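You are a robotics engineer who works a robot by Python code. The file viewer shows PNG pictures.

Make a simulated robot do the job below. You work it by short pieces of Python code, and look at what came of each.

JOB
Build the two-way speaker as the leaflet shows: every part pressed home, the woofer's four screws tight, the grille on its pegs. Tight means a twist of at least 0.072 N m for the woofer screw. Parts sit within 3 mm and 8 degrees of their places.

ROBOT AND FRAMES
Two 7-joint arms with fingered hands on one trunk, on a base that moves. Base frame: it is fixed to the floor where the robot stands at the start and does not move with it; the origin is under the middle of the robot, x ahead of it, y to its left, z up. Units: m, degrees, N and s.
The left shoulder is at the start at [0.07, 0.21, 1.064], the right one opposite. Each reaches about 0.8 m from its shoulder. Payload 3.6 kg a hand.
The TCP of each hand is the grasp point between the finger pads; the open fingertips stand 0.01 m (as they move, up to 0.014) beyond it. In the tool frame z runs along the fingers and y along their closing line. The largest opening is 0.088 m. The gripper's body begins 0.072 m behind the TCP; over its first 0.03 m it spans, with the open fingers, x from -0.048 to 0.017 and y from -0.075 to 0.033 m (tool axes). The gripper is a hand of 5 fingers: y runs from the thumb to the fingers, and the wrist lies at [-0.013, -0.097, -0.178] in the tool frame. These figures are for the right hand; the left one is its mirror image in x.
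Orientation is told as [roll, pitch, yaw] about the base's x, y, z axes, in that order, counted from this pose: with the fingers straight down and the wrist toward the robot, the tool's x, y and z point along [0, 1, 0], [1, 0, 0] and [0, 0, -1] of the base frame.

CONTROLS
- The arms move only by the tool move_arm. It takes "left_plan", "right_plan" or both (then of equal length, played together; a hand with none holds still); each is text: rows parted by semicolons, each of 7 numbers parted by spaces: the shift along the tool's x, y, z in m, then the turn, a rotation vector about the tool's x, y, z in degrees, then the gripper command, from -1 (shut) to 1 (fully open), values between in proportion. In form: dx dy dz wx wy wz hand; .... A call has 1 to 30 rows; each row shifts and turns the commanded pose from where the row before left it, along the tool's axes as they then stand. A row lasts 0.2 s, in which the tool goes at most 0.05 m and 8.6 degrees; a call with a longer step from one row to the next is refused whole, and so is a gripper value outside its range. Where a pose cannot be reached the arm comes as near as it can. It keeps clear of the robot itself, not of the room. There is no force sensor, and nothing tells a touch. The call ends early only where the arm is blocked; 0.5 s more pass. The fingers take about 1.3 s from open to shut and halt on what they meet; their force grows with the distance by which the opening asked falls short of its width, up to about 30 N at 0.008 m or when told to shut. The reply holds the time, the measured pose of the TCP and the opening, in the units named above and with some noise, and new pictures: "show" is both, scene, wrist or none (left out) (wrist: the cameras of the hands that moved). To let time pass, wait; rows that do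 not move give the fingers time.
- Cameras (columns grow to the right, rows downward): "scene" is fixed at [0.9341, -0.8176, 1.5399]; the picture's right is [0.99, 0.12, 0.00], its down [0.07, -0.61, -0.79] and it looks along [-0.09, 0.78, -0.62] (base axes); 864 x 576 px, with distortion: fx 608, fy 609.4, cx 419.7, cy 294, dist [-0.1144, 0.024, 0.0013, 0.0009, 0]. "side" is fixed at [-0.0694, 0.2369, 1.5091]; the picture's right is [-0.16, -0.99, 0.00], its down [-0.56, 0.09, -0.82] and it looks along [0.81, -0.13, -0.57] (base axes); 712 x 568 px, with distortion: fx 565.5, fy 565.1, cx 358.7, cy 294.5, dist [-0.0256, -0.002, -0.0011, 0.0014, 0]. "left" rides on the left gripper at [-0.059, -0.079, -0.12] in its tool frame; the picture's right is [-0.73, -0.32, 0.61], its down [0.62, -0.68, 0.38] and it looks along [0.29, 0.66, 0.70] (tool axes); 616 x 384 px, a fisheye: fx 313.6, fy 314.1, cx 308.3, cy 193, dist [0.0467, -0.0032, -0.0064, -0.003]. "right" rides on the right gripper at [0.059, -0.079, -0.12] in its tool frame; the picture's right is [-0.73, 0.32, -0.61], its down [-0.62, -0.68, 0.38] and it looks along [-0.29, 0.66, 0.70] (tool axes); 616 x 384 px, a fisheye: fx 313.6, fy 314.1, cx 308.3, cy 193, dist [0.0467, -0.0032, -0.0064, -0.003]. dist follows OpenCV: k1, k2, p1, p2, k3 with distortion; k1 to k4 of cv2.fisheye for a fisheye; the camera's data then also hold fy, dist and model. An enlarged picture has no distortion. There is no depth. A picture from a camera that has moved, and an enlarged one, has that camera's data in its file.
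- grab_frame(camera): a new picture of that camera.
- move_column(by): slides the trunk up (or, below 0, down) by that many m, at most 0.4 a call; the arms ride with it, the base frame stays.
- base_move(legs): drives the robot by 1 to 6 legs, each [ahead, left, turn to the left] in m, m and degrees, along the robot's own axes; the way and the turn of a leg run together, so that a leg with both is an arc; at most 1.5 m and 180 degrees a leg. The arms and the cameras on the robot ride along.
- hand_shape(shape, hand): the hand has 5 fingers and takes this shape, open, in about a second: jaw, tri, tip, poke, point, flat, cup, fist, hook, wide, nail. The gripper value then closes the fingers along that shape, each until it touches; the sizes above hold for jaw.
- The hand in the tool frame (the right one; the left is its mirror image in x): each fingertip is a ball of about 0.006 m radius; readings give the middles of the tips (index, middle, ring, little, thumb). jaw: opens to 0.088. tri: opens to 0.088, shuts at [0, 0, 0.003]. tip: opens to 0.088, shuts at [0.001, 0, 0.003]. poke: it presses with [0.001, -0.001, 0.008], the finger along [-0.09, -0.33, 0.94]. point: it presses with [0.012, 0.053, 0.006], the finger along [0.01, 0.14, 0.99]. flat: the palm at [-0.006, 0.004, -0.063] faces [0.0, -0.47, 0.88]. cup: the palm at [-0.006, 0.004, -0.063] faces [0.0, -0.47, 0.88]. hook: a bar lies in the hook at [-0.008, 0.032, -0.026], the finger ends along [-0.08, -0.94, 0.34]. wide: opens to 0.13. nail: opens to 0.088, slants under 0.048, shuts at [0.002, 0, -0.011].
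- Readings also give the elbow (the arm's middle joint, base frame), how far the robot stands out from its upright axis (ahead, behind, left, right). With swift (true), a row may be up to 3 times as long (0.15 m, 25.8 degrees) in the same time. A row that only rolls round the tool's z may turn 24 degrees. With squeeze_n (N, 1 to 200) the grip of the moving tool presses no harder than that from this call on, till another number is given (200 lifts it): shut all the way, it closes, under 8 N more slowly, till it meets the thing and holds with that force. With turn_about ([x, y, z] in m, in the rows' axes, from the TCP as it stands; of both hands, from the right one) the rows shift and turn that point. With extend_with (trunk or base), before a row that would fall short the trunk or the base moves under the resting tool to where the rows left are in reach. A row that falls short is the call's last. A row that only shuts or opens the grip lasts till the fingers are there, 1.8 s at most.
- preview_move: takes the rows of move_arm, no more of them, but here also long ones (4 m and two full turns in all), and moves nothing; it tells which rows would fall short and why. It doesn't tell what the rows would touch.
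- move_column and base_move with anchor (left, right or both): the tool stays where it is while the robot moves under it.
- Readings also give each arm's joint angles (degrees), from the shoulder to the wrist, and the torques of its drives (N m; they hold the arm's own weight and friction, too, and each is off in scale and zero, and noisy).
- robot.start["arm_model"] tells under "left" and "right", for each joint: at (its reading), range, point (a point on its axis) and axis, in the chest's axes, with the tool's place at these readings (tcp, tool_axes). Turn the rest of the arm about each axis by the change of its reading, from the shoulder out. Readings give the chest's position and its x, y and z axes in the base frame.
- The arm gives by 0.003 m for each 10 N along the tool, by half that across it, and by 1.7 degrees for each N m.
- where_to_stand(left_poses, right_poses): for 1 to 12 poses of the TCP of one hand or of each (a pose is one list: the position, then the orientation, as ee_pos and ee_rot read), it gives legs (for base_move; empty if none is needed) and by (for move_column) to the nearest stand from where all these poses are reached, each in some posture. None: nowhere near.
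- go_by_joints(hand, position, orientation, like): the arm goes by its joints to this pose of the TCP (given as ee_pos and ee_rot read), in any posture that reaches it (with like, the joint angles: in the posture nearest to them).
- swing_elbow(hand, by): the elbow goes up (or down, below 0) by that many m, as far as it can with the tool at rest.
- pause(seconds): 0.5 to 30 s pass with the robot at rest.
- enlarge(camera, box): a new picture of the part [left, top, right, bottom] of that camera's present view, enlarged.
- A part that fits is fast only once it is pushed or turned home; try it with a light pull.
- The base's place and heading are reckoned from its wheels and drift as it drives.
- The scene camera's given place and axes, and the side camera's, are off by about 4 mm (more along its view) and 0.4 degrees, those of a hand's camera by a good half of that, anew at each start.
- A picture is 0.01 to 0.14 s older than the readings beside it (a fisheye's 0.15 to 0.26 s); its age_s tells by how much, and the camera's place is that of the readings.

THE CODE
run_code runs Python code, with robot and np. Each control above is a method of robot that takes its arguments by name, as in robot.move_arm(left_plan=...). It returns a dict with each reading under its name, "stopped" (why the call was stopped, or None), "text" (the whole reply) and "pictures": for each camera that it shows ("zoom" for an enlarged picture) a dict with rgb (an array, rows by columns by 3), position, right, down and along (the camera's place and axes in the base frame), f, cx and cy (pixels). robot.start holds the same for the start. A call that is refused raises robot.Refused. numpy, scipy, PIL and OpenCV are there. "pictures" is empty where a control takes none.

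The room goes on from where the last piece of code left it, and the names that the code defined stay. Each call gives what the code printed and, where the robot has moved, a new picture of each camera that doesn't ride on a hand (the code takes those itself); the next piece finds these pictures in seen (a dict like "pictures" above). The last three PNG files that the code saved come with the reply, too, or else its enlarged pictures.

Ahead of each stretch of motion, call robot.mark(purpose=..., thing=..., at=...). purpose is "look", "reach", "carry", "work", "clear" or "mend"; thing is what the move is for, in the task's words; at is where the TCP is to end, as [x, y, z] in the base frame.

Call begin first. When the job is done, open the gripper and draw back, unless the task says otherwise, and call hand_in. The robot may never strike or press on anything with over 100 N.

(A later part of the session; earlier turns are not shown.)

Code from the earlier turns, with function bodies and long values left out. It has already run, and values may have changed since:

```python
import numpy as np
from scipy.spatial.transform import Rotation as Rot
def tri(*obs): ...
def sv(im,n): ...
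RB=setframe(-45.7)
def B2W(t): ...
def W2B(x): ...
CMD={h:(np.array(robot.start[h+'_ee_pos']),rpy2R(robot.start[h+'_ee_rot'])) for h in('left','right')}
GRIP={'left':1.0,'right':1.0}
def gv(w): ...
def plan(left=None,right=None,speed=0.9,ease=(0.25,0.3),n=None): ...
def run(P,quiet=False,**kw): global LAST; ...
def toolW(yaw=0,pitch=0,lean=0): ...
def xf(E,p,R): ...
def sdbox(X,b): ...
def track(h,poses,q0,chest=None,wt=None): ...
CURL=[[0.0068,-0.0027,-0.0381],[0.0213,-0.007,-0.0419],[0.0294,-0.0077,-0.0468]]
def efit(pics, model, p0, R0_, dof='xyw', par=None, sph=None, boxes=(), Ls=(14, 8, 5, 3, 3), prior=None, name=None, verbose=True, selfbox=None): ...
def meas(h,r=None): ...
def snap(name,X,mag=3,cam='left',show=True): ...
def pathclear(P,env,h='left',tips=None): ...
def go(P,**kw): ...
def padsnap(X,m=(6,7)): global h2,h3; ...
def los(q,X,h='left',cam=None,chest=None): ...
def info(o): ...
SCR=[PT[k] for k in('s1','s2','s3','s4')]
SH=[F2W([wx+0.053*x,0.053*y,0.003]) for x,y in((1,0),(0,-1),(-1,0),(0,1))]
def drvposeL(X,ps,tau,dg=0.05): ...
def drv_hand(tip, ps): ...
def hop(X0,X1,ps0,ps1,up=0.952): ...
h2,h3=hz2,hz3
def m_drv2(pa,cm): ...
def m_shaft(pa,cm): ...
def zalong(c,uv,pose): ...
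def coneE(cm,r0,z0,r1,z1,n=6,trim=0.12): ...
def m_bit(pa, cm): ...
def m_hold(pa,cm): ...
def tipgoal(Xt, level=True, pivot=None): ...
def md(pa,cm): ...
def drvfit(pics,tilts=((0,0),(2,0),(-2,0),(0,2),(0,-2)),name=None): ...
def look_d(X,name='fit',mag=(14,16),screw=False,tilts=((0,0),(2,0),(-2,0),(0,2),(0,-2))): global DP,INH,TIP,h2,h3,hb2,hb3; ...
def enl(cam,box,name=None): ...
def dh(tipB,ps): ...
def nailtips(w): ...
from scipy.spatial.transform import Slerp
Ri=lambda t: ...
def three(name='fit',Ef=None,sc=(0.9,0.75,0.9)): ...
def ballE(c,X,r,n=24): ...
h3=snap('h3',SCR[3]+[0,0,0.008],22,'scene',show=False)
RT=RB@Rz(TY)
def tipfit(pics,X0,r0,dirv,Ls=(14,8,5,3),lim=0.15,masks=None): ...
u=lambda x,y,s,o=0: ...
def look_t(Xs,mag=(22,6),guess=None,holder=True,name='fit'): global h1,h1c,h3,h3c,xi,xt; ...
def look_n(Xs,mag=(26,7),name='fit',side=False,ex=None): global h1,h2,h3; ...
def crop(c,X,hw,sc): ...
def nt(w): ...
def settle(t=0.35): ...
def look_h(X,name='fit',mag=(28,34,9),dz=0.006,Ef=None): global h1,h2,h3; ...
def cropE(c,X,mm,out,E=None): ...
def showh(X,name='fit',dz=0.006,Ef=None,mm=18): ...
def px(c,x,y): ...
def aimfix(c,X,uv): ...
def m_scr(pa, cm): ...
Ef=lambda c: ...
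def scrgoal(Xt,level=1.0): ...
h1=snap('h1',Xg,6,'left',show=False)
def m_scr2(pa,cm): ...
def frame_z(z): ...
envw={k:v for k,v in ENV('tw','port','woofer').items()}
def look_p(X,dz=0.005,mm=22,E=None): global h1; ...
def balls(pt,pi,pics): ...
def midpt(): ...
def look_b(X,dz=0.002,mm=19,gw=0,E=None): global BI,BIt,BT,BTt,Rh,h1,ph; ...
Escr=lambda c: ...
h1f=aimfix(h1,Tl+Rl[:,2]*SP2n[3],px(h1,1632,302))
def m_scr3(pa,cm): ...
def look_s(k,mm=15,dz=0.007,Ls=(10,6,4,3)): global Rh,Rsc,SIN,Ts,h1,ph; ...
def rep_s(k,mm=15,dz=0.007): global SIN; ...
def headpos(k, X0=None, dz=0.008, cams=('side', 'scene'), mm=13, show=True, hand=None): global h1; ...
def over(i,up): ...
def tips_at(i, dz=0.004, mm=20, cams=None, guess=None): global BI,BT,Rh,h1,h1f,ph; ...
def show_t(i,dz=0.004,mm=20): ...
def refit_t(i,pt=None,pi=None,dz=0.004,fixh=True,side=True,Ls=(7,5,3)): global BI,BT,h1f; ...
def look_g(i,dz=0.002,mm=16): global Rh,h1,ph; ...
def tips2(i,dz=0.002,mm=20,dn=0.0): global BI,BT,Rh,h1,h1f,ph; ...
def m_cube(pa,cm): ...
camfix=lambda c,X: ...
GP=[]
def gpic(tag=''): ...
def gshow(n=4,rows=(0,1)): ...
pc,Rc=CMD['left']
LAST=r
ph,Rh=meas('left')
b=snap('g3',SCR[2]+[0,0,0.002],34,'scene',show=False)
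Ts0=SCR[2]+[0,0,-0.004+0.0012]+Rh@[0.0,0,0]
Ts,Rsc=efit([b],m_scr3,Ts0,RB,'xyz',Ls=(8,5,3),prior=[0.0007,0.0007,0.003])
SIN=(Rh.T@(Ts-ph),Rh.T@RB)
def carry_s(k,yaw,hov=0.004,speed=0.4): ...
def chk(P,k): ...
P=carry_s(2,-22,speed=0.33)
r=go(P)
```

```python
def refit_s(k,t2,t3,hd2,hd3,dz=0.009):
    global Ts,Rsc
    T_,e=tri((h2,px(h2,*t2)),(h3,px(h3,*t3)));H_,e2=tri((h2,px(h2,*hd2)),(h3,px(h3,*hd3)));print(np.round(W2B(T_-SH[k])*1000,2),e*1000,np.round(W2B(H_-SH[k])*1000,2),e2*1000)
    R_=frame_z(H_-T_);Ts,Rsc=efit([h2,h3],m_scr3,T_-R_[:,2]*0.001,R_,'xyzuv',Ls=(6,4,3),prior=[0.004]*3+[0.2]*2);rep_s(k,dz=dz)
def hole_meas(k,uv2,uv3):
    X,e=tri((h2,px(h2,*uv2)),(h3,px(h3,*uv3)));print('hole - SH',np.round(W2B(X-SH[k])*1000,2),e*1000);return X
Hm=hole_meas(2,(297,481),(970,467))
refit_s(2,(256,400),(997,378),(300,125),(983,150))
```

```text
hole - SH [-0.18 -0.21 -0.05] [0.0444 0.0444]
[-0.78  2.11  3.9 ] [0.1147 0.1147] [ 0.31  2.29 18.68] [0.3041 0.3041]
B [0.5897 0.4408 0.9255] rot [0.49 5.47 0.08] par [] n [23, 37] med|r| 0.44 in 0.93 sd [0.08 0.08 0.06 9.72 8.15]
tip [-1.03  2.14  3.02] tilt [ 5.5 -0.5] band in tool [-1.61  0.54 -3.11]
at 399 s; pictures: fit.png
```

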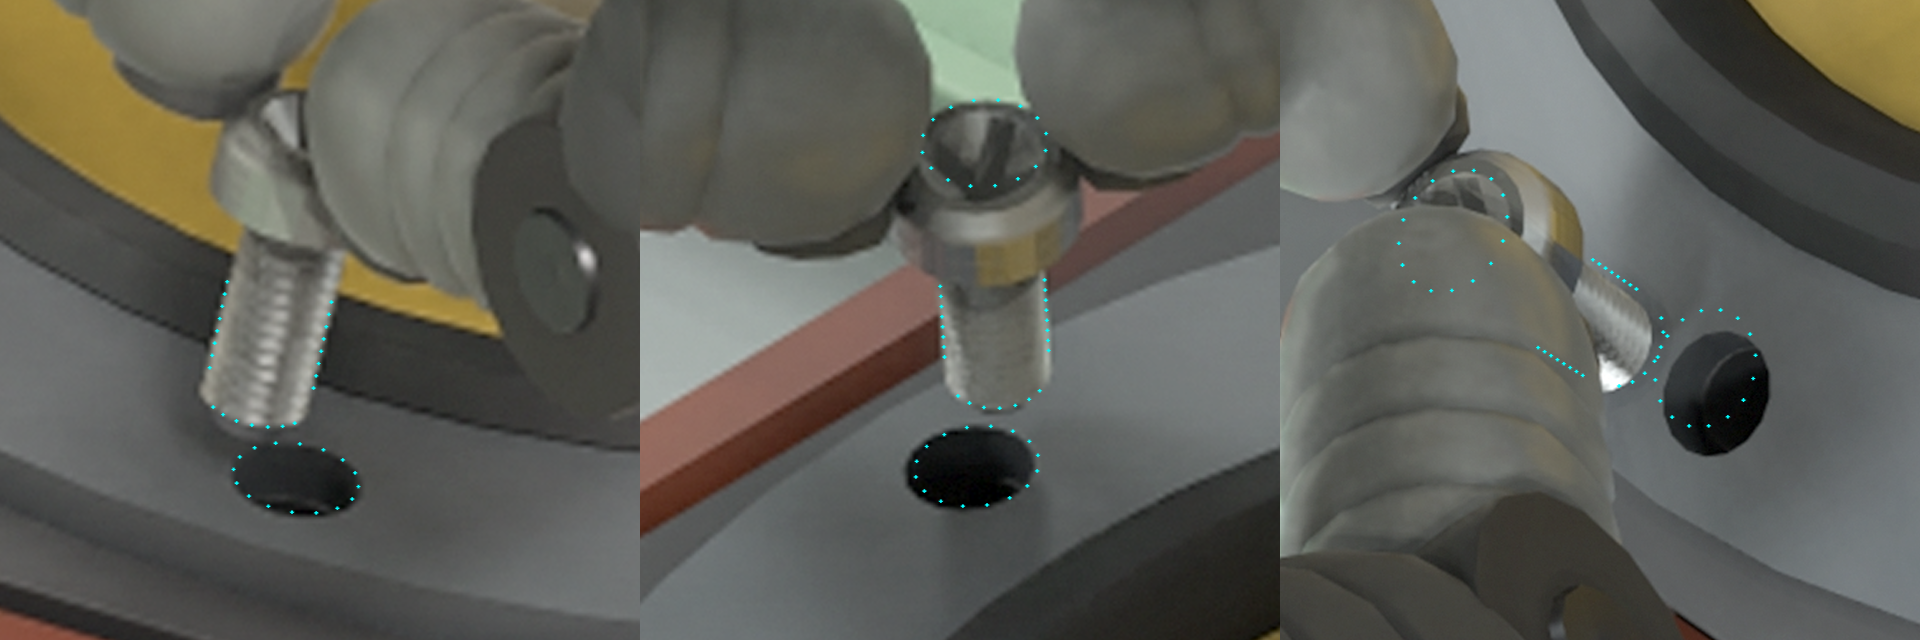

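```python
pc,Rc=CMD['left'];d=Hm+[0,0,0.0013]-Ts
P={'left':[(pc+d*np.array([a,a,b]),Rc,-1.0) for a,b in((0.3,0.1),(0.7,0.4),(1,0.8),(1,1))]}
r=go(P);print(r['left_fingertips'],r['left_width'])
look_s(2,dz=0.007)
```

```text
left B [0.5907 0.4385 0.9337] err mm [ 0.9  3.  -2.7] rot err [ 0.18 -0.01  0.16] w 0.0044 q [52.6, 64.4, -119.2, 127.8, -12.3, -64.4, 109.0] elbow [0.32 0.42 1.29]
t 400.0 chest z 1.3927 stopped None
[[-0.0036, 0.0068, -0.0114], [0.0071, -0.0024, -0.0446], [0.0209, -0.0054, -0.0513], [0.0295, -0.0056, -0.057], [-0.0019, -0.0092, -0.0109]] 0.0044
B [0.5909 0.4381 0.9234] rot [0.78 5.61 0.47] par [] n [23, 39] med|r| 0.75 in 0.71 sd [ 0.09  0.11  0.11 12.53  9.85]
tip [ 0.17 -0.6   0.92] tilt [ 5.6 -0.7] band in tool [-1.66  0.04 -3.24]
vs guess [-0.19 -0.38  0.13]
at 400 s; pictures: scene, side, fit.png
```

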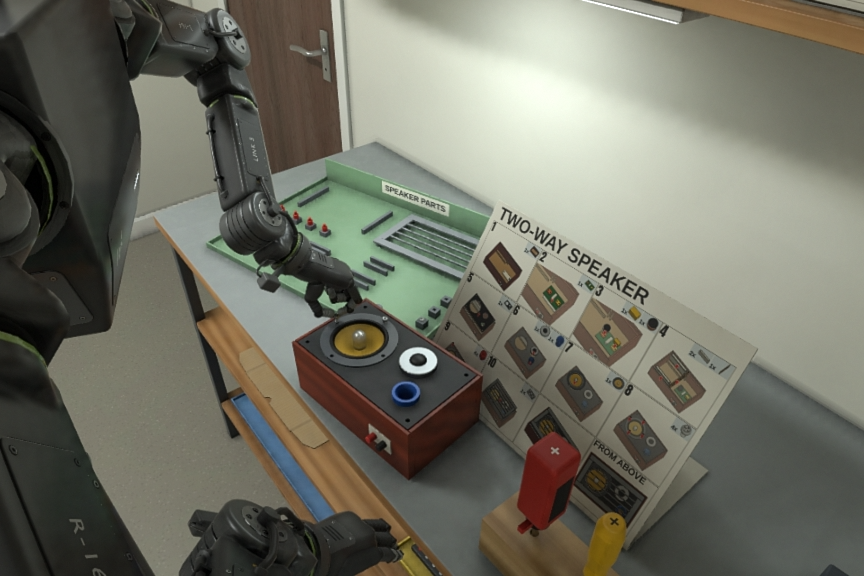

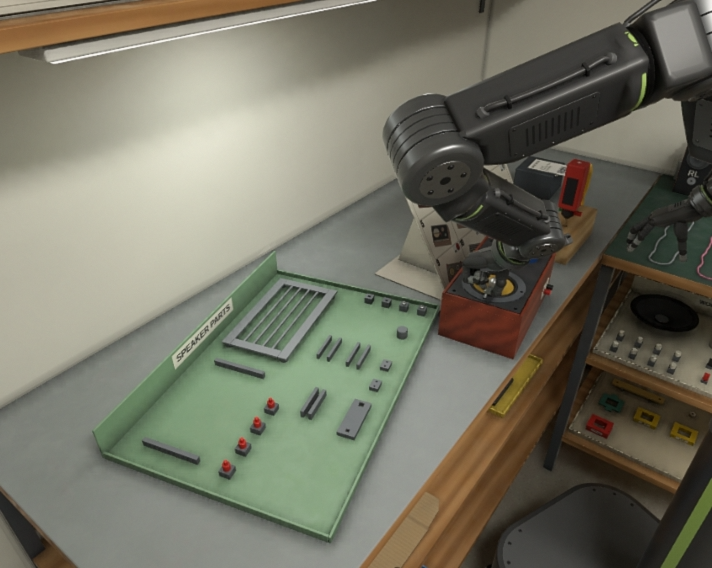

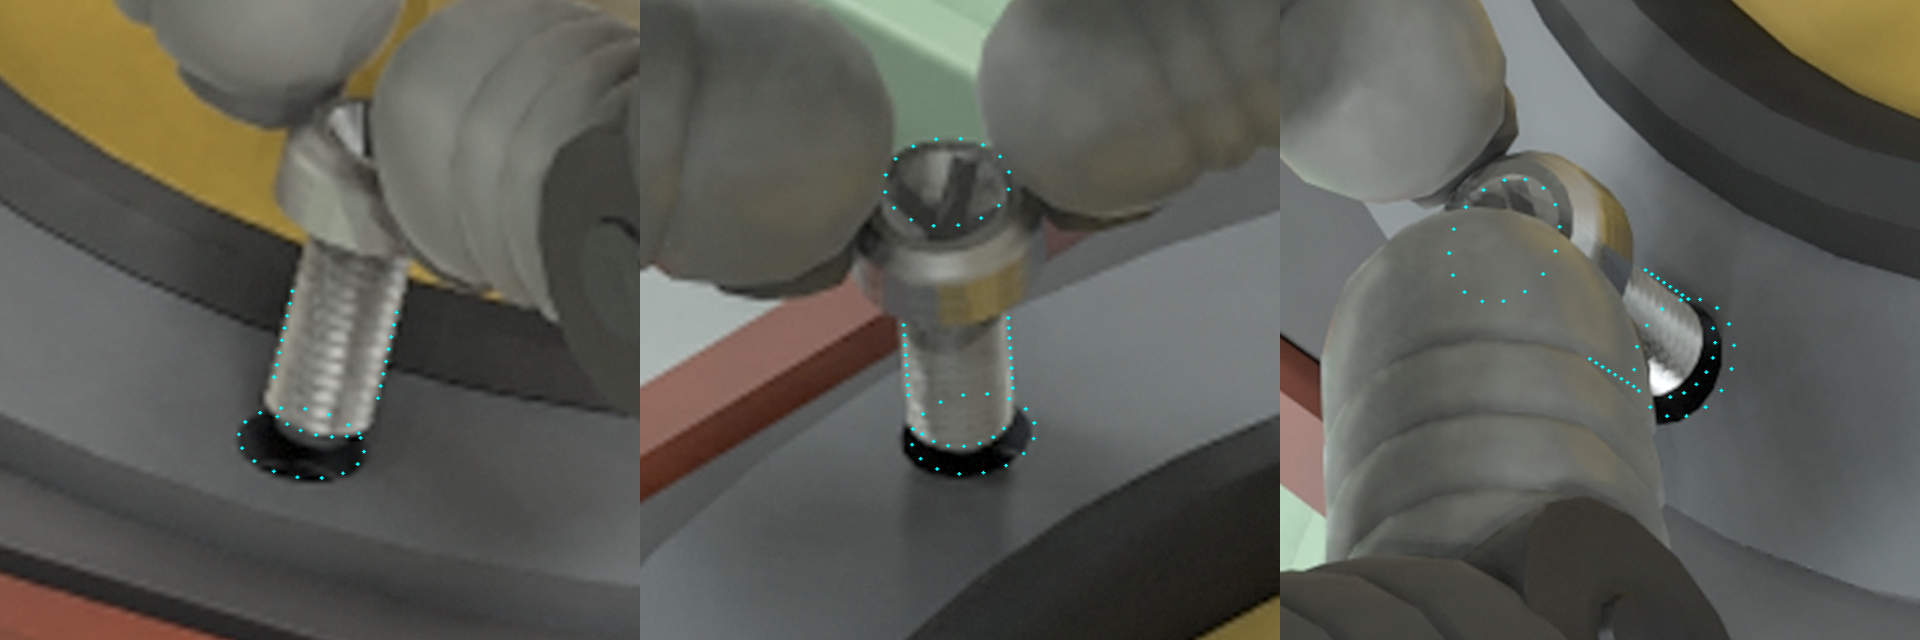

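```python
pc,Rc=CMD['left']
P={'left':[(pc+B2W(np.array(d)*0.001),Rc,-1.0) for d in((-0.4,0.2,-1.2),(-0.7,0.3,-3),(-1.0,0.3,-5),(-1.3,0.3,-7))]}
r=go(P);print(r['left_fingertips'],r['left_width'])
headpos(2,hand='left')
```

```text
left B [0.5895 0.4389 0.9291] err mm [ 1.   3.2 -0.2] rot err [0.23 0.01 0.34] w 0.0051 q [52.0, 64.1, -119.1, 126.7, -12.7, -63.9, 109.6] elbow [0.32 0.42 1.28]
t 401.1 chest z 1.3928 stopped None
[[-0.0022, 0.008, -0.0106], [0.0071, -0.0024, -0.0446], [0.0209, -0.0054, -0.0513], [0.0295, -0.0056, -0.057], [-0.0018, -0.0084, -0.0116]] 0.0051
at 401 s; pictures: scene, side, fit.png
```

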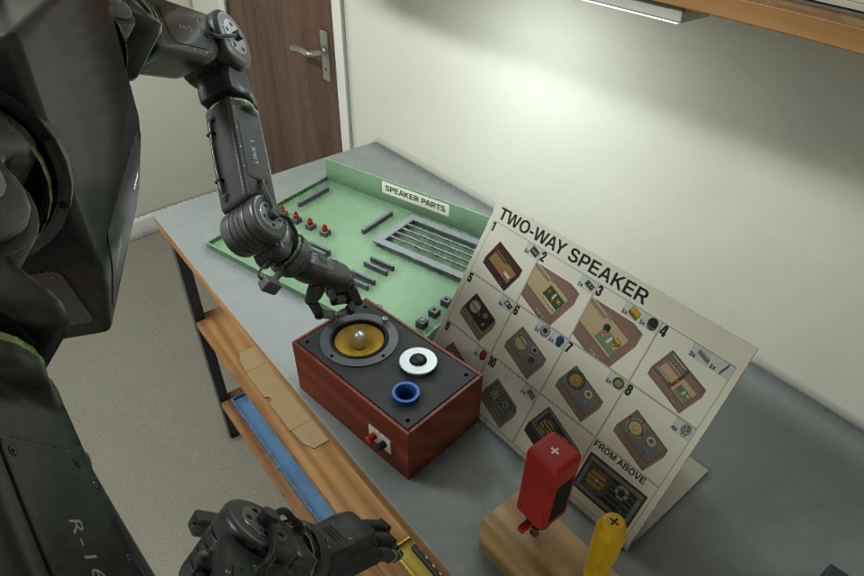

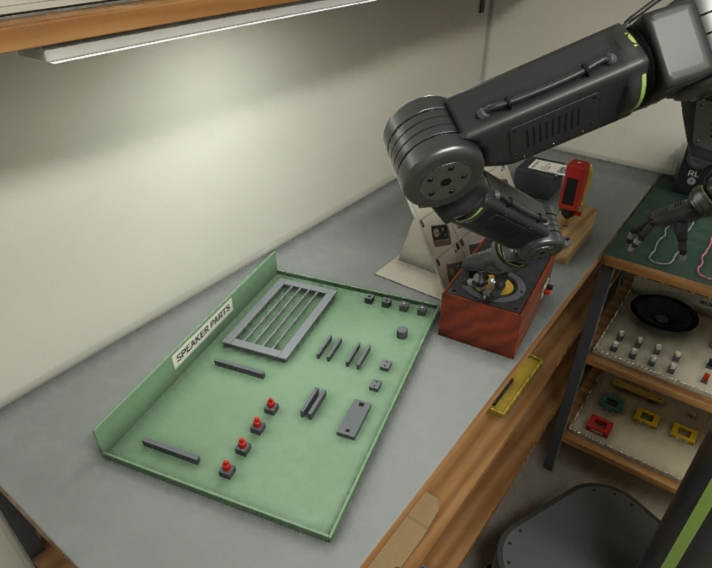

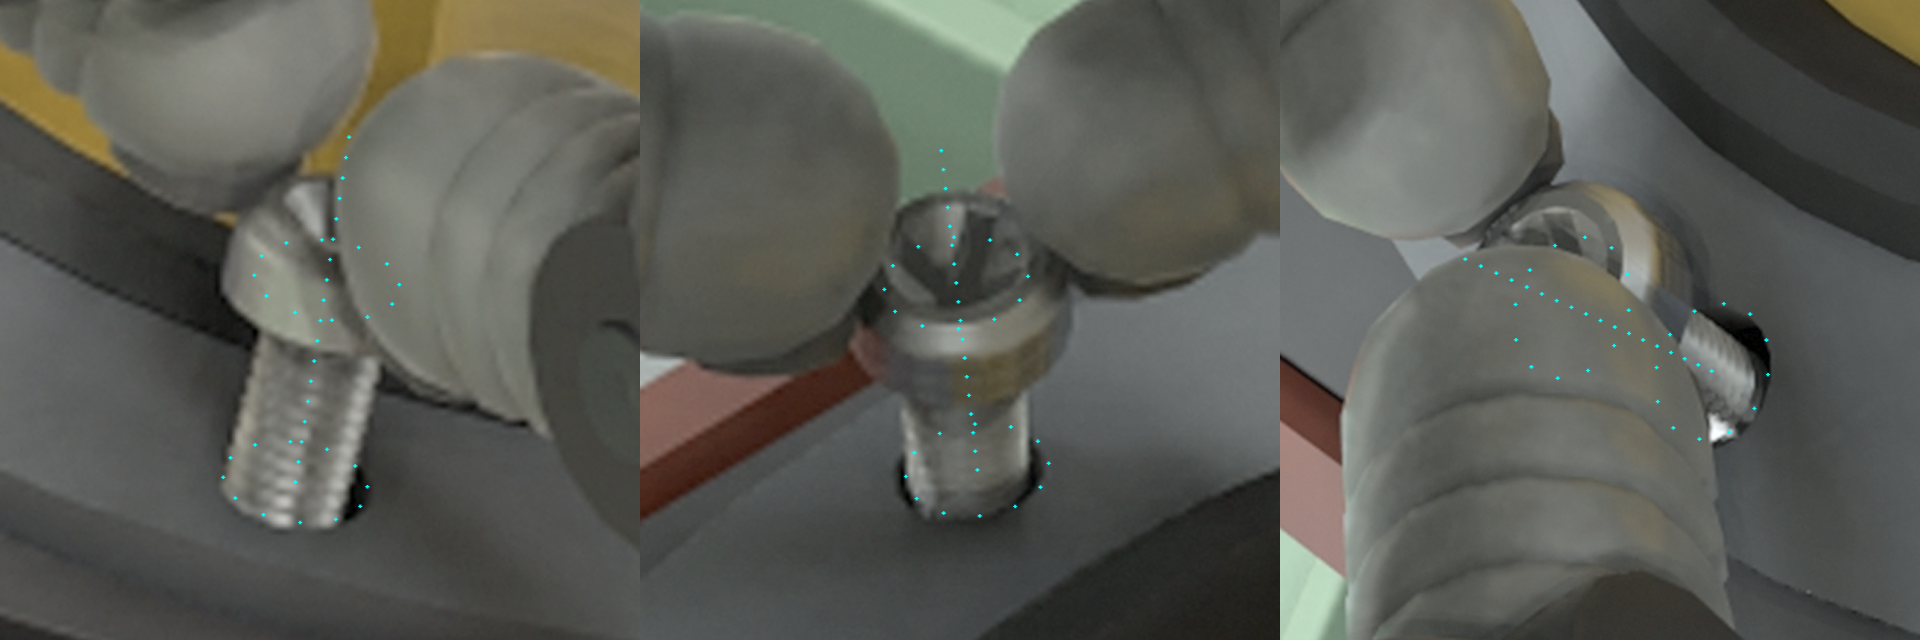

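```python
pc,Rc=CMD['left']
P={'left':[(pc+B2W(np.array(d)*0.001),Rc,-1.0) for d in((0.6,-0.5,0.2),(1.3,-1.1,0.0),(1.3,-1.1,-0.5))]}
r=go(P);print(r['left_fingertips'],r['left_width'])
headpos(2,hand='left')
```

```text
left B [0.5895 0.4376 0.9255] err mm [-0.3  2.9 -3.4] rot err [0.2  0.04 0.32] w 0.0 q [54.0, 63.3, -121.7, 126.8, -12.7, -64.4, 110.9] elbow [0.32 0.42 1.28]
t 402.2 chest z 1.3891 stopped None
[[-0.0032, 0.0042, -0.01], [0.0073, -0.004, -0.0406], [0.0202, -0.0061, -0.0469], [0.0299, -0.0075, -0.0516], [-0.0024, -0.0055, -0.0113]] 0.0
at 402 s; pictures: scene, side, fit.png
```

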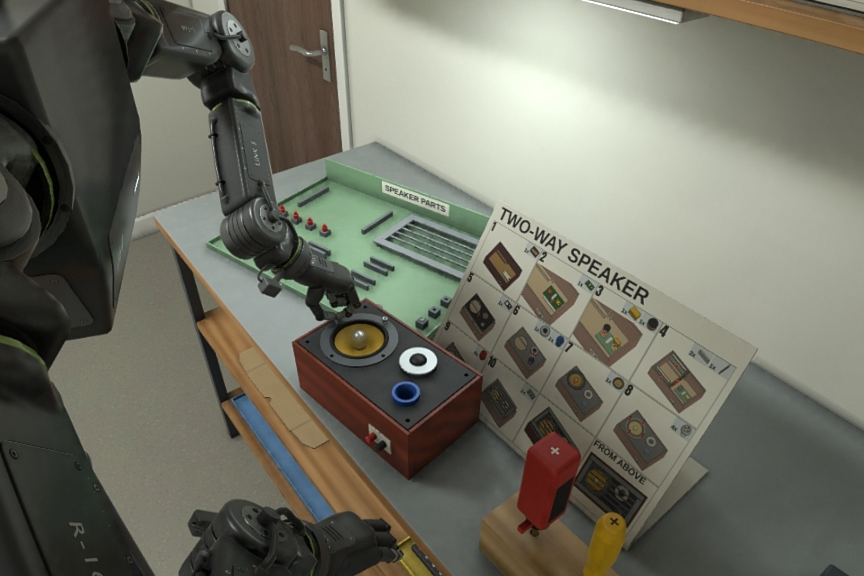

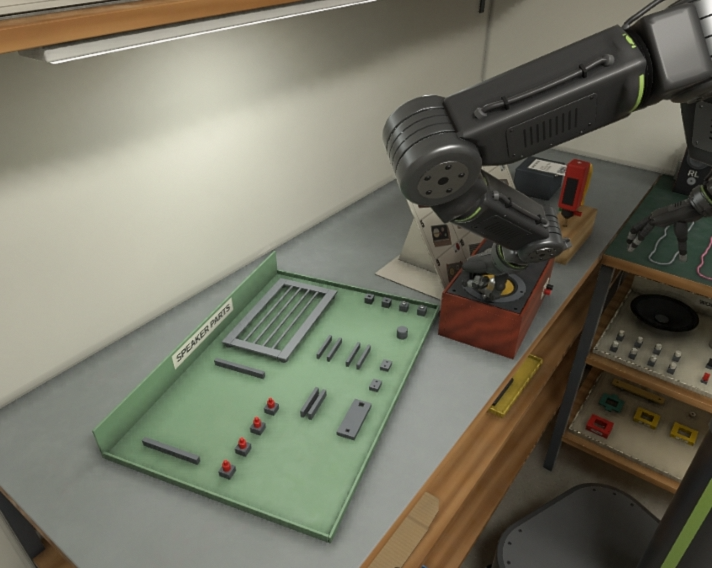

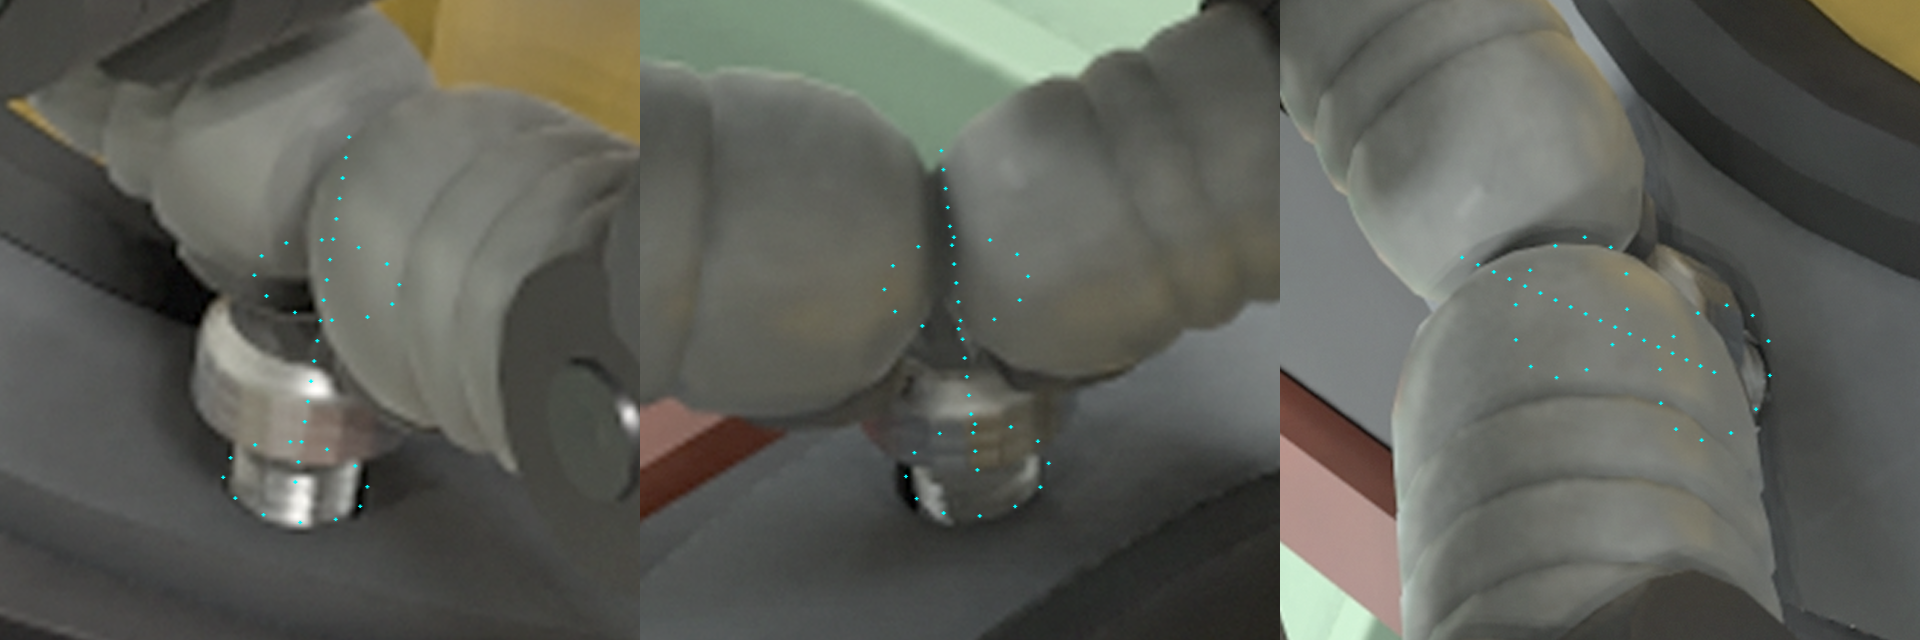

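```python
pc,Rc=CMD['left'];Rs=toolW(-50);OFFN=B2W(np.array([-0.0006,0.0033,-0.0024]))
def to_screw(i,Rs,up=0.0065):
    pc,Rc=CMD['left'];e=SCR[i]+Rs@np.array([0.0002,0.0005,0.008-up])-OFFN;a=W2B(pc);b=W2B(e);sl=Slerp([0,1],Rot.from_matrix([Rc,Rs]))
    v1=min(0.585,b[1]-0.002);t1=(v1-a[1])/(b[1]-a[1]);m1=a+(b-a)*t1;m1[2]=0.925;m2=a+(b-a)*t1*0.55;m2[2]=0.955
    g0=GRIP['left'];g=gv(0.0125)
    return plan(left=[(pc+[0,0,0.014],Rc,g0),(B2W(m2),sl(0.5).as_matrix(),g),(B2W(m1),sl(0.95).as_matrix(),g),(e+[0,0,0.015],Rs,g),(e,Rs,g)],speed=0.6,ease=(0.25,0.35))
def nt2(w): return [[-0.002,w/2+0.006,-0.011]]+CURL+[[-0.002,-w/2-0.006,-0.011]]
envs={k:v for k,v in envw.items() if k!='trayfloor'}
for k in range(4): envs['scr%d'%k]=(SH[k]+[0,0,0.004],RB,np.array([0.0046,0.0046,0.004]))
P=to_screw(1,Rs);o=track('left',P['left'],LAST['left_joint angles']);print(info(o))
print(pathclear(P,{k:v for k,v in envs.items() if k not in('scr2','wooferin','baffle')},tips=nt2), pathclear({'left':P['left']},{'w':envs['wooferin'],'b':envs['baffle']},tips=nt2))
robot.mark(purpose='reach',thing='woofer screw',at=(SCR[1]+[0,0,-0.008]).round(4).tolist())
r=go(P);print(r['left_fingertips'],r['left_width'])
BTt=np.array([0.0,-0.0135,-0.011]);BIt=np.array([-0.002,0.0125,-0.011])
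tips2(1,dz=0.004)
```

```text
n12 [53, 52, -110, 77, -4, -7, 85] err0.2 q6[-65,-7] dq9 q4max130
((18.4, 'thumb', 'leftrim'), 0) ((10.1, 'index', 'w'), 0)
left B [0.5926 0.6067 0.8398] err mm [ 0.8  3.  -2.7] rot err [ 0.21 -0.01  0.18] w 0.0105 q [51.0, 51.9, -107.6, 75.6, -2.6, -6.6, 81.9] elbow [0.37 0.44 1.25]
t 405.3 chest z 1.3929 stopped None
[[-0.0021, 0.0121, -0.0093], [0.0073, -0.003, -0.0401], [0.0202, -0.0061, -0.0469], [0.0299, -0.0075, -0.0516], [-0.002, -0.0129, -0.0109]] 0.0105
camfix mm [1.25 0.61 0.  ] 0.77
thumb in tool [  0.31 -13.16 -10.48] 6.58 [19, 16] 0.74
index in tool [ -2.05  12.27 -10.79] 5.96 [19, 5] 0.35
rel head top (tool axes) thumb [ -0.65 -11.82  -8.7 ] index [-3.01 13.61 -9.01] mid [-1.86  1.2  -8.86]
at 405 s; pictures: scene, side, fit.png
```

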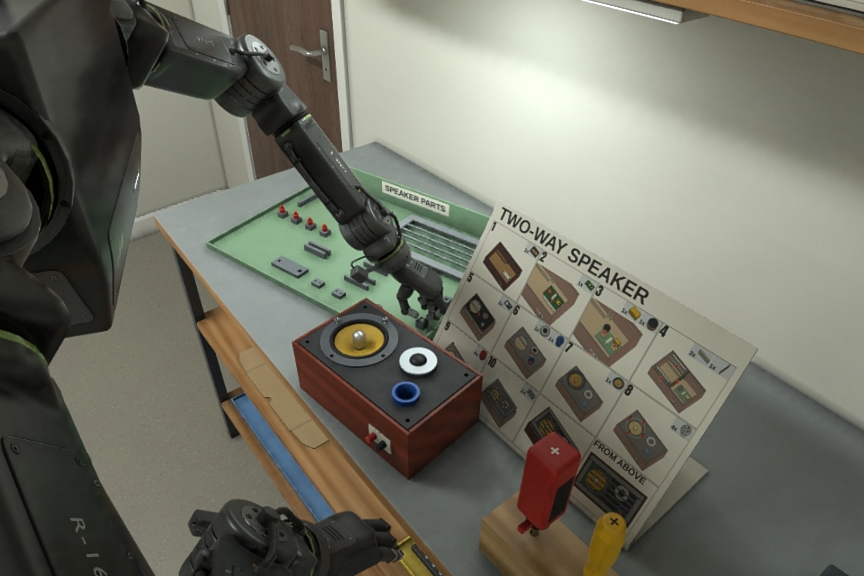

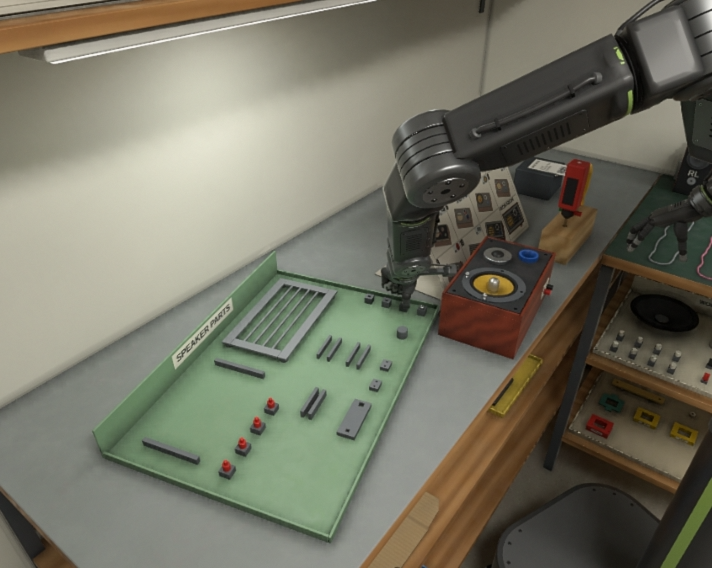

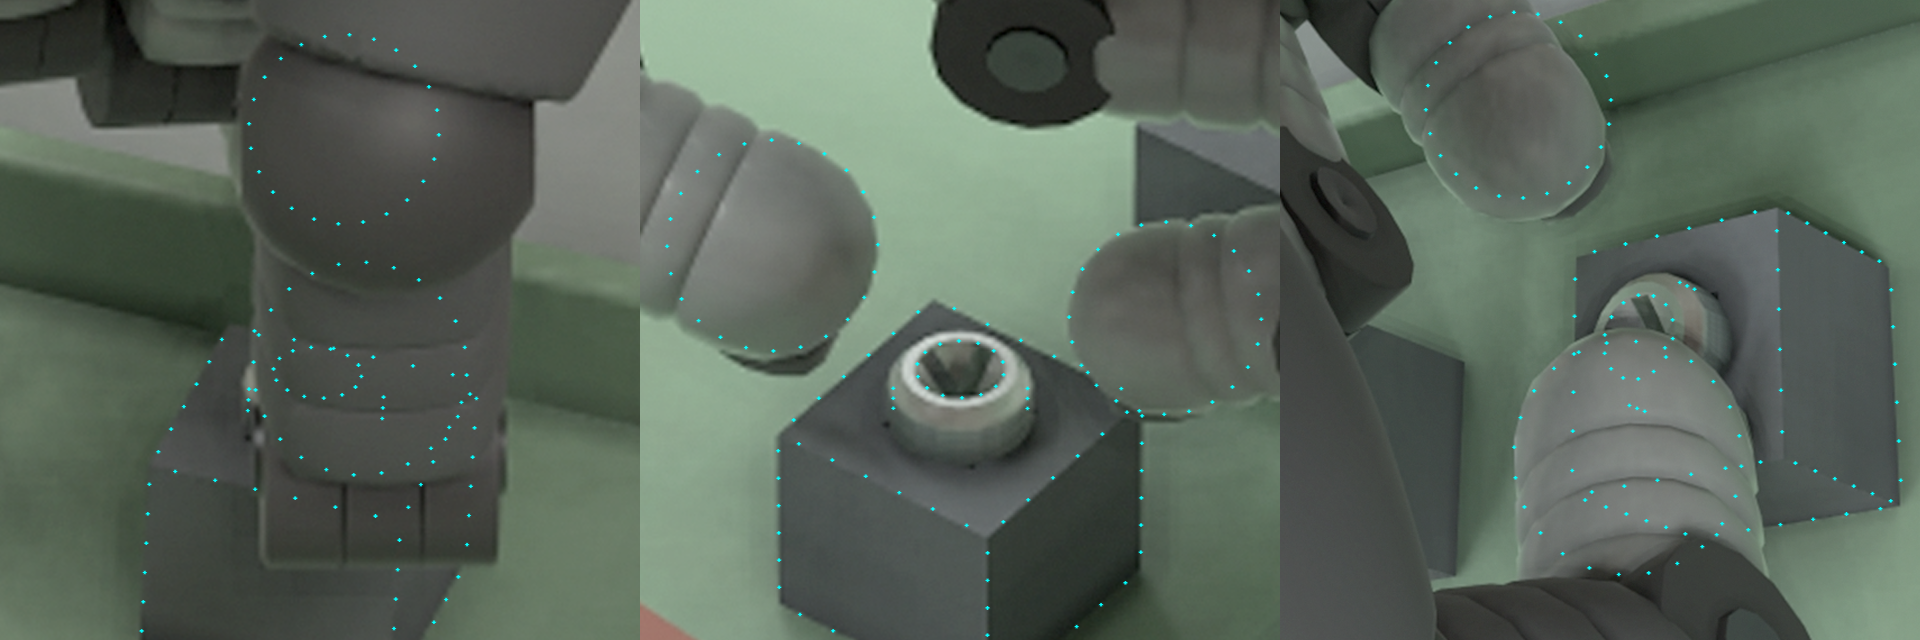

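```python
pc,Rc=CMD['left'];dv=Rh@np.array([-0.0003,-0.0006,0.0063])
P=plan(left=[(pc+dv,Rc)],n=4,ease=(0.2,0.5));r=go(P);print(r['left_fingertips'],r['left_width'])
def look_t2(i,dz=0.0,mm=20):
    global h1,ph,Rh,h1f
    ph,Rh=meas('left');X=SCR[i];padsnap(X+[0,0,dz],(22,26));h1=snap('h1',X+[0,0,dz],7,'left',show=False);h1f=camfix(h1,X)
    sv(np.hstack([cropE(c,X+[0,0,dz],mm,640,xf(m_hold([],(c['position']-X)@RT),X,RT)) for c in(h2,h3,h1f)]),'fit.png');print('TCP rel',np.round((ph-X)@Rh*1000,2))
look_t2(1)
```

```text
left B [0.5924 0.6057 0.8339] err mm [ 0.8  2.5 -2.3] rot err [ 0.27 -0.03  0.21] w 0.0105 q [49.5, 51.2, -106.2, 74.1, -3.3, -6.0, 81.8] elbow [0.37 0.44 1.25]
t 406.4 chest z 1.3929 stopped None
[[-0.0021, 0.0121, -0.0093], [0.0073, -0.003, -0.0401], [0.0202, -0.0061, -0.0469], [0.0299, -0.0075, -0.0516], [-0.002, -0.0129, -0.0109]] 0.0105
camfix mm [ 1.29 -1.25  0.  ] 0.61
TCP rel [-1.63  0.47  7.67]
at 406 s; pictures: scene, side, fit.png
```

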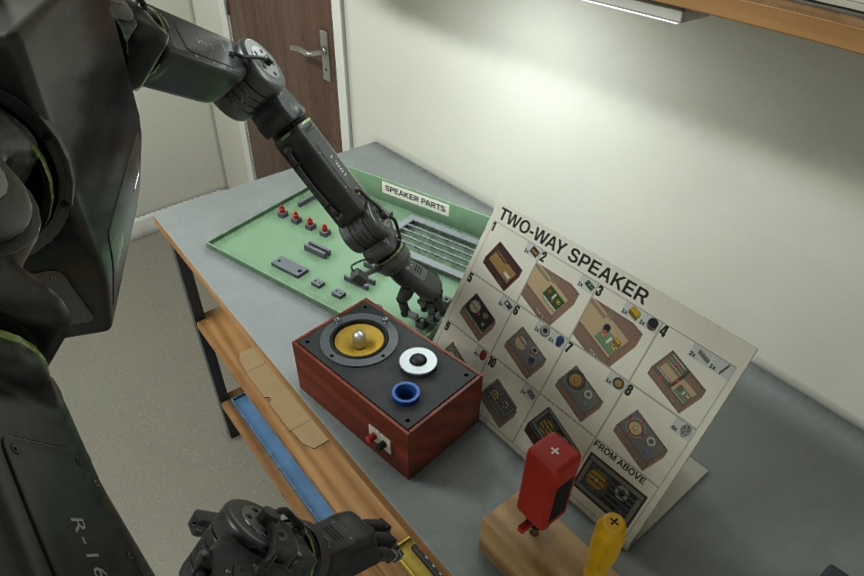

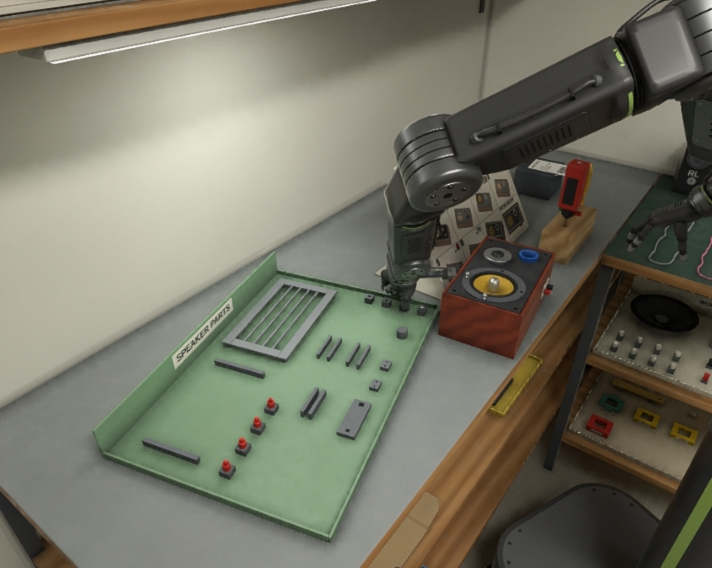

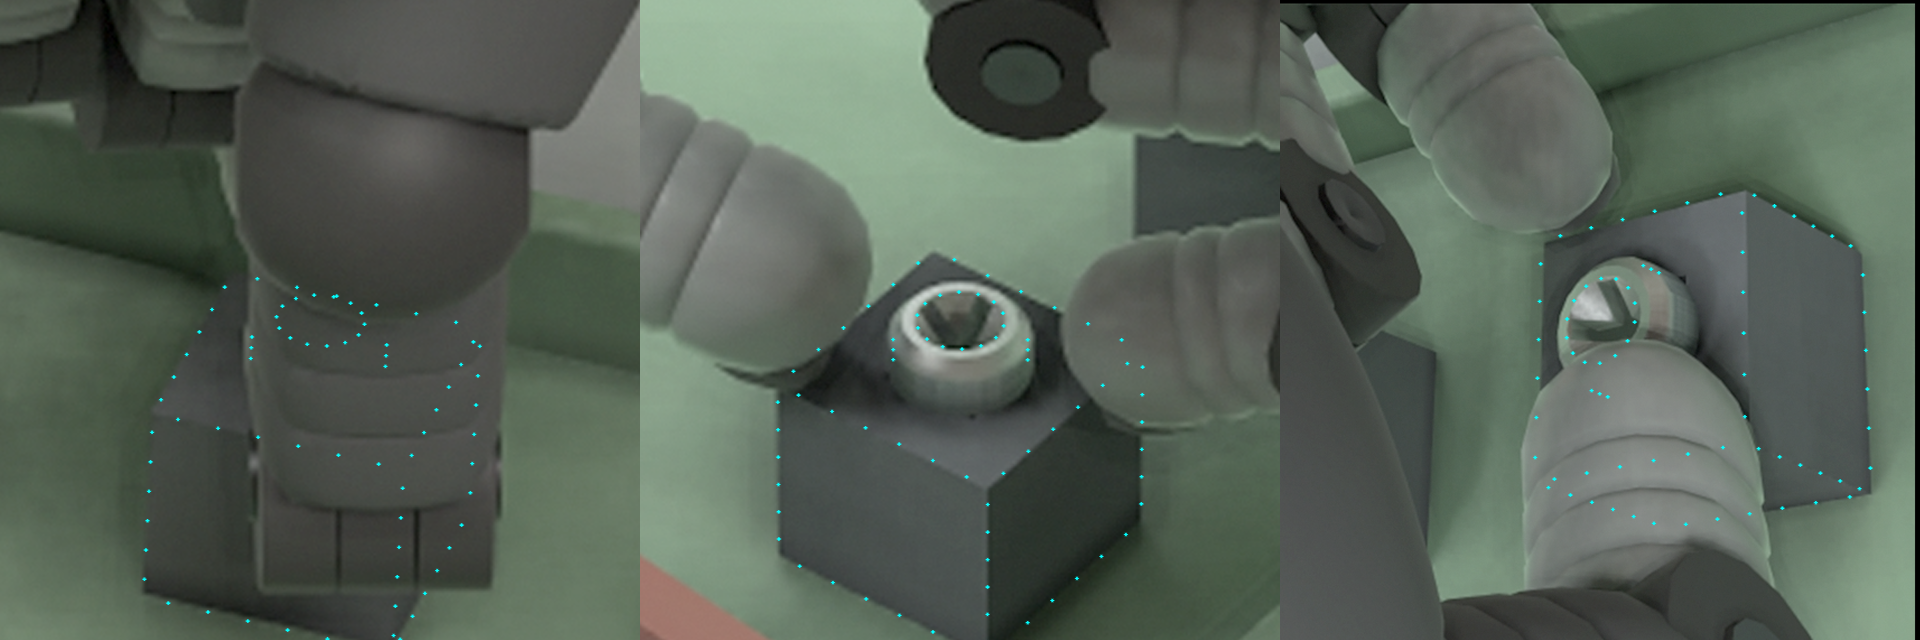

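```python
pc,Rc=CMD['left'];p1=pc+[0,0,-0.0006]
r=run({'left':[(p1,Rc,GRIP['left']),(p1,Rc,-1.0)]},squeeze_n=3);GRIP['left']=-1.0;print(r['left_fingertips'],r['left_width'])
gpic()
pc,Rc=CMD['left'];d=B2W(np.array([0.0002,0.0003,0]))
robot.mark(purpose='carry',thing='woofer screw',at=(SH[0]+[0,0,0.005]).round(4).tolist())
r=run({'left':[(pc+d*a+[0,0,z],Rc,-1.0) for a,z in((0.5,0.0015),(1,0.0035),(1,0.006),(1,0.0085),(1,0.011),(1,0.0135),(1,0.015))]});print(r['left_fingertips'],r['left_width'])
gpic();gshow()
```

```text
left B [0.5919 0.6058 0.8337] err mm [ 0.4  2.6 -1.8] rot err [ 0.27 -0.03  0.22] w 0.0048 q [49.4, 51.2, -106.1, 74.0, -3.3, -5.9, 81.7] elbow [0.37 0.44 1.25]
t 407.7 chest z 1.3929 stopped None
[[-0.0029, 0.0081, -0.0098], [0.0068, -0.0028, -0.0443], [0.0213, -0.0058, -0.0503], [0.0309, -0.0065, -0.0556], [-0.002, -0.0089, -0.0116]] 0.0048
left B [0.5915 0.6072 0.8479] err mm [-0.2  3.7 -2.7] rot err [0.27 0.01 0.2 ] w 0.0039 q [52.8, 53.0, -109.2, 77.7, -1.5, -7.4, 81.4] elbow [0.37 0.44 1.26]
t 409.5 chest z 1.3929 stopped None
[[-0.0029, 0.0081, -0.0098], [0.0068, -0.0027, -0.0449], [0.0204, -0.0048, -0.0503], [0.0309, -0.0065, -0.0556], [-0.0024, -0.0089, -0.011]] 0.0039
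at 409 s; pictures: scene, side, fit.png
```

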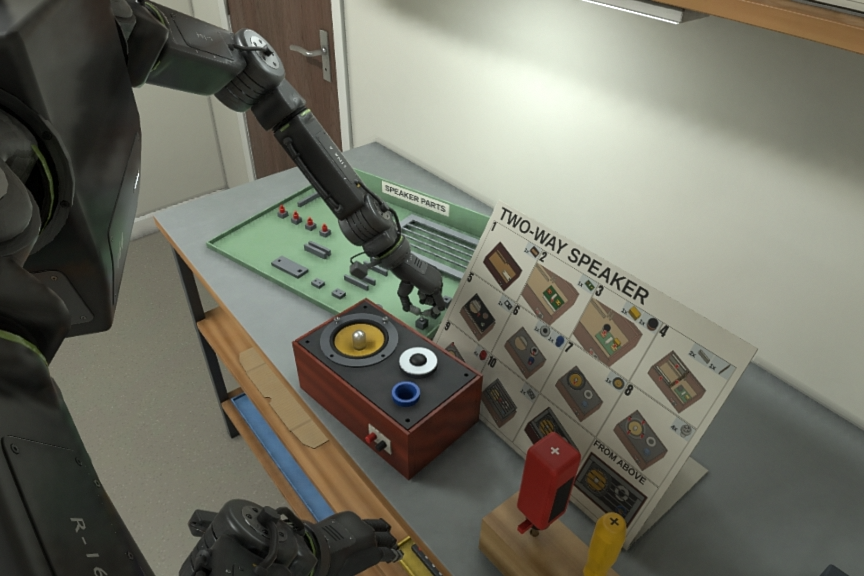

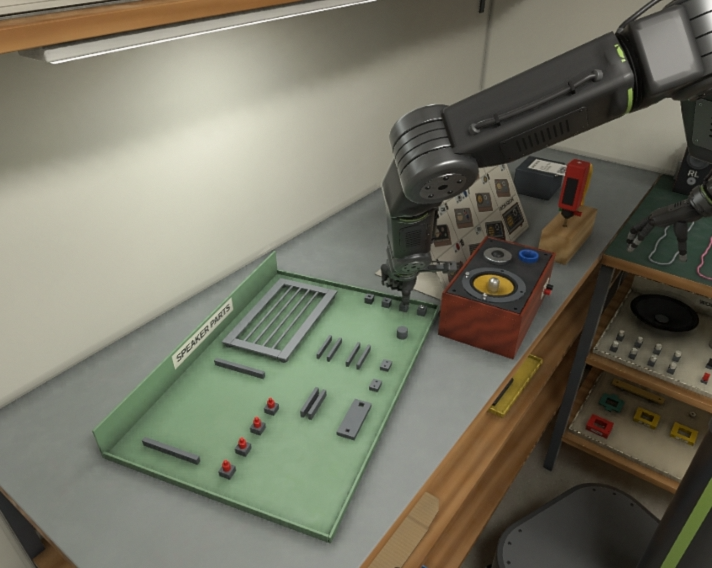

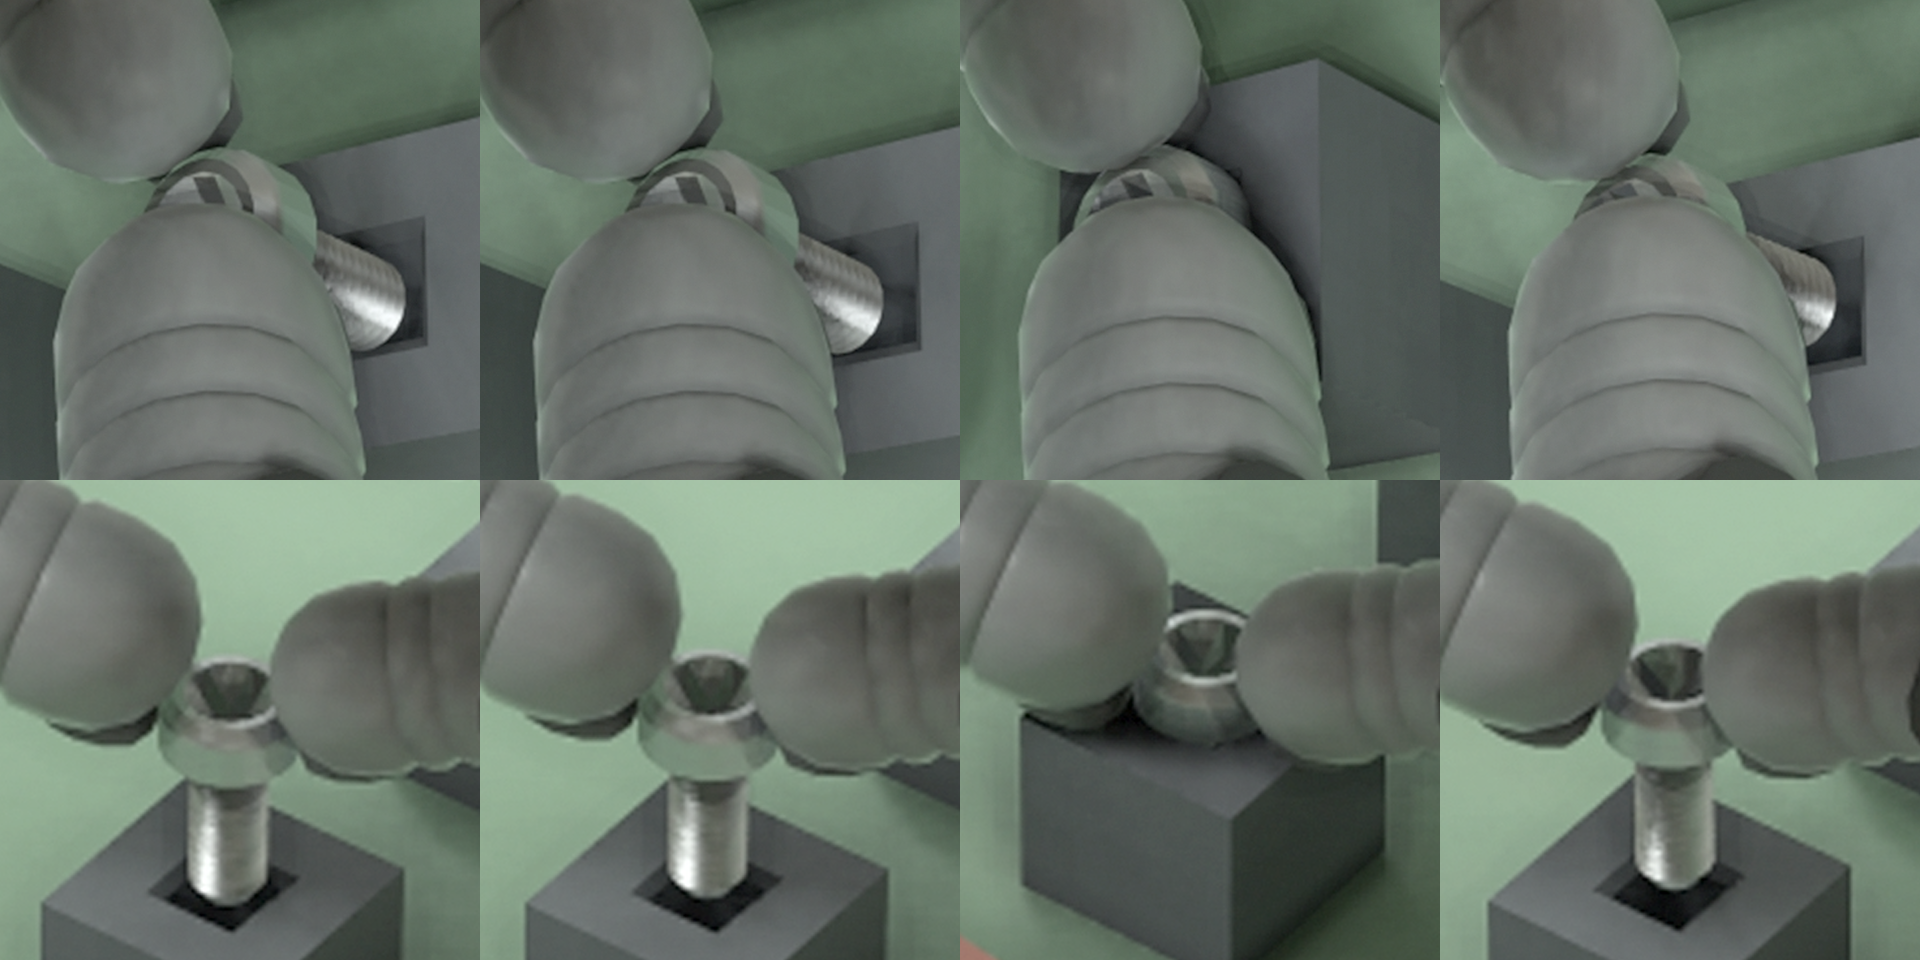

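```python
ph,Rh=meas('left')
b=snap('g3',SCR[1]+[0,0,0.002],34,'scene',show=False)
Ts,Rsc=efit([b],m_scr3,SCR[1]+[0,0,-0.0028],RB,'xyz',Ls=(8,5,3),prior=[0.0007,0.0007,0.003]);SIN=(Rh.T@(Ts-ph),Rh.T@RB);print('tip in tool',np.round(SIN[0]*1000,2))
SIN=(np.array([-0.0005,0.0,0.0098]),SIN[1])
envw2=dict(envw)
for k in(2,3): envw2['scr%d'%k]=envs['scr%d'%k]
def chk(P,k):
    o=track('left',P['left'],LAST['left_joint angles']);E_={a:b for a,b in envw2.items() if a!='trayfloor'}
    tz=[x[0]+x[1]@SIN[0]+[0,0,-0.003] for x in P['left']]
    print(info(o),np.round(W2B(o[-1][1]),2),'los',los(o[-1][0],SH[k]),pathclear(P,E_,tips=nt(0)),'tip',sorted((round(float(sdbox(t[None],b).min()*1000),1),a,j) for j,t in enumerate(tz[:-3]) for a,b in E_.items())[:2])
for yaw in(-35,-27):
    P=carry_s(0,yaw,speed=0.33);chk(P,0)
sv(np.zeros((8,8,3),np.uint8),'z.png')
```

```text
B [0.5912 0.6068 0.8383] rot [0. 0. 0.] par [] n [23] med|r| 0.83 in 0.91 sd [0.09 0.69 0.63]
tip in tool [-0.14 -0.6   9.57]
n20 [58, 49, -116, 121, 0, -62, 97] err0.1 q6[-62,-8] dq4 q4max122 [0.39 0.46 1.27] los 40 ((10.4, 'index', 'tweeter'), 19) tip [(7.9, 'wooferin', 16), (11.5, 'wooferin', 15)]
n20 [56, 47, -114, 121, 1, -69, 103] err0.1 q6[-69,-8] dq5 q4max122 [0.4  0.46 1.26] los 42 ((11.5, 'index', 'tweeter'), 19) tip [(7.9, 'wooferin', 16), (11.5, 'wooferin', 15)]
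at 409 s; pictures: z.png
```

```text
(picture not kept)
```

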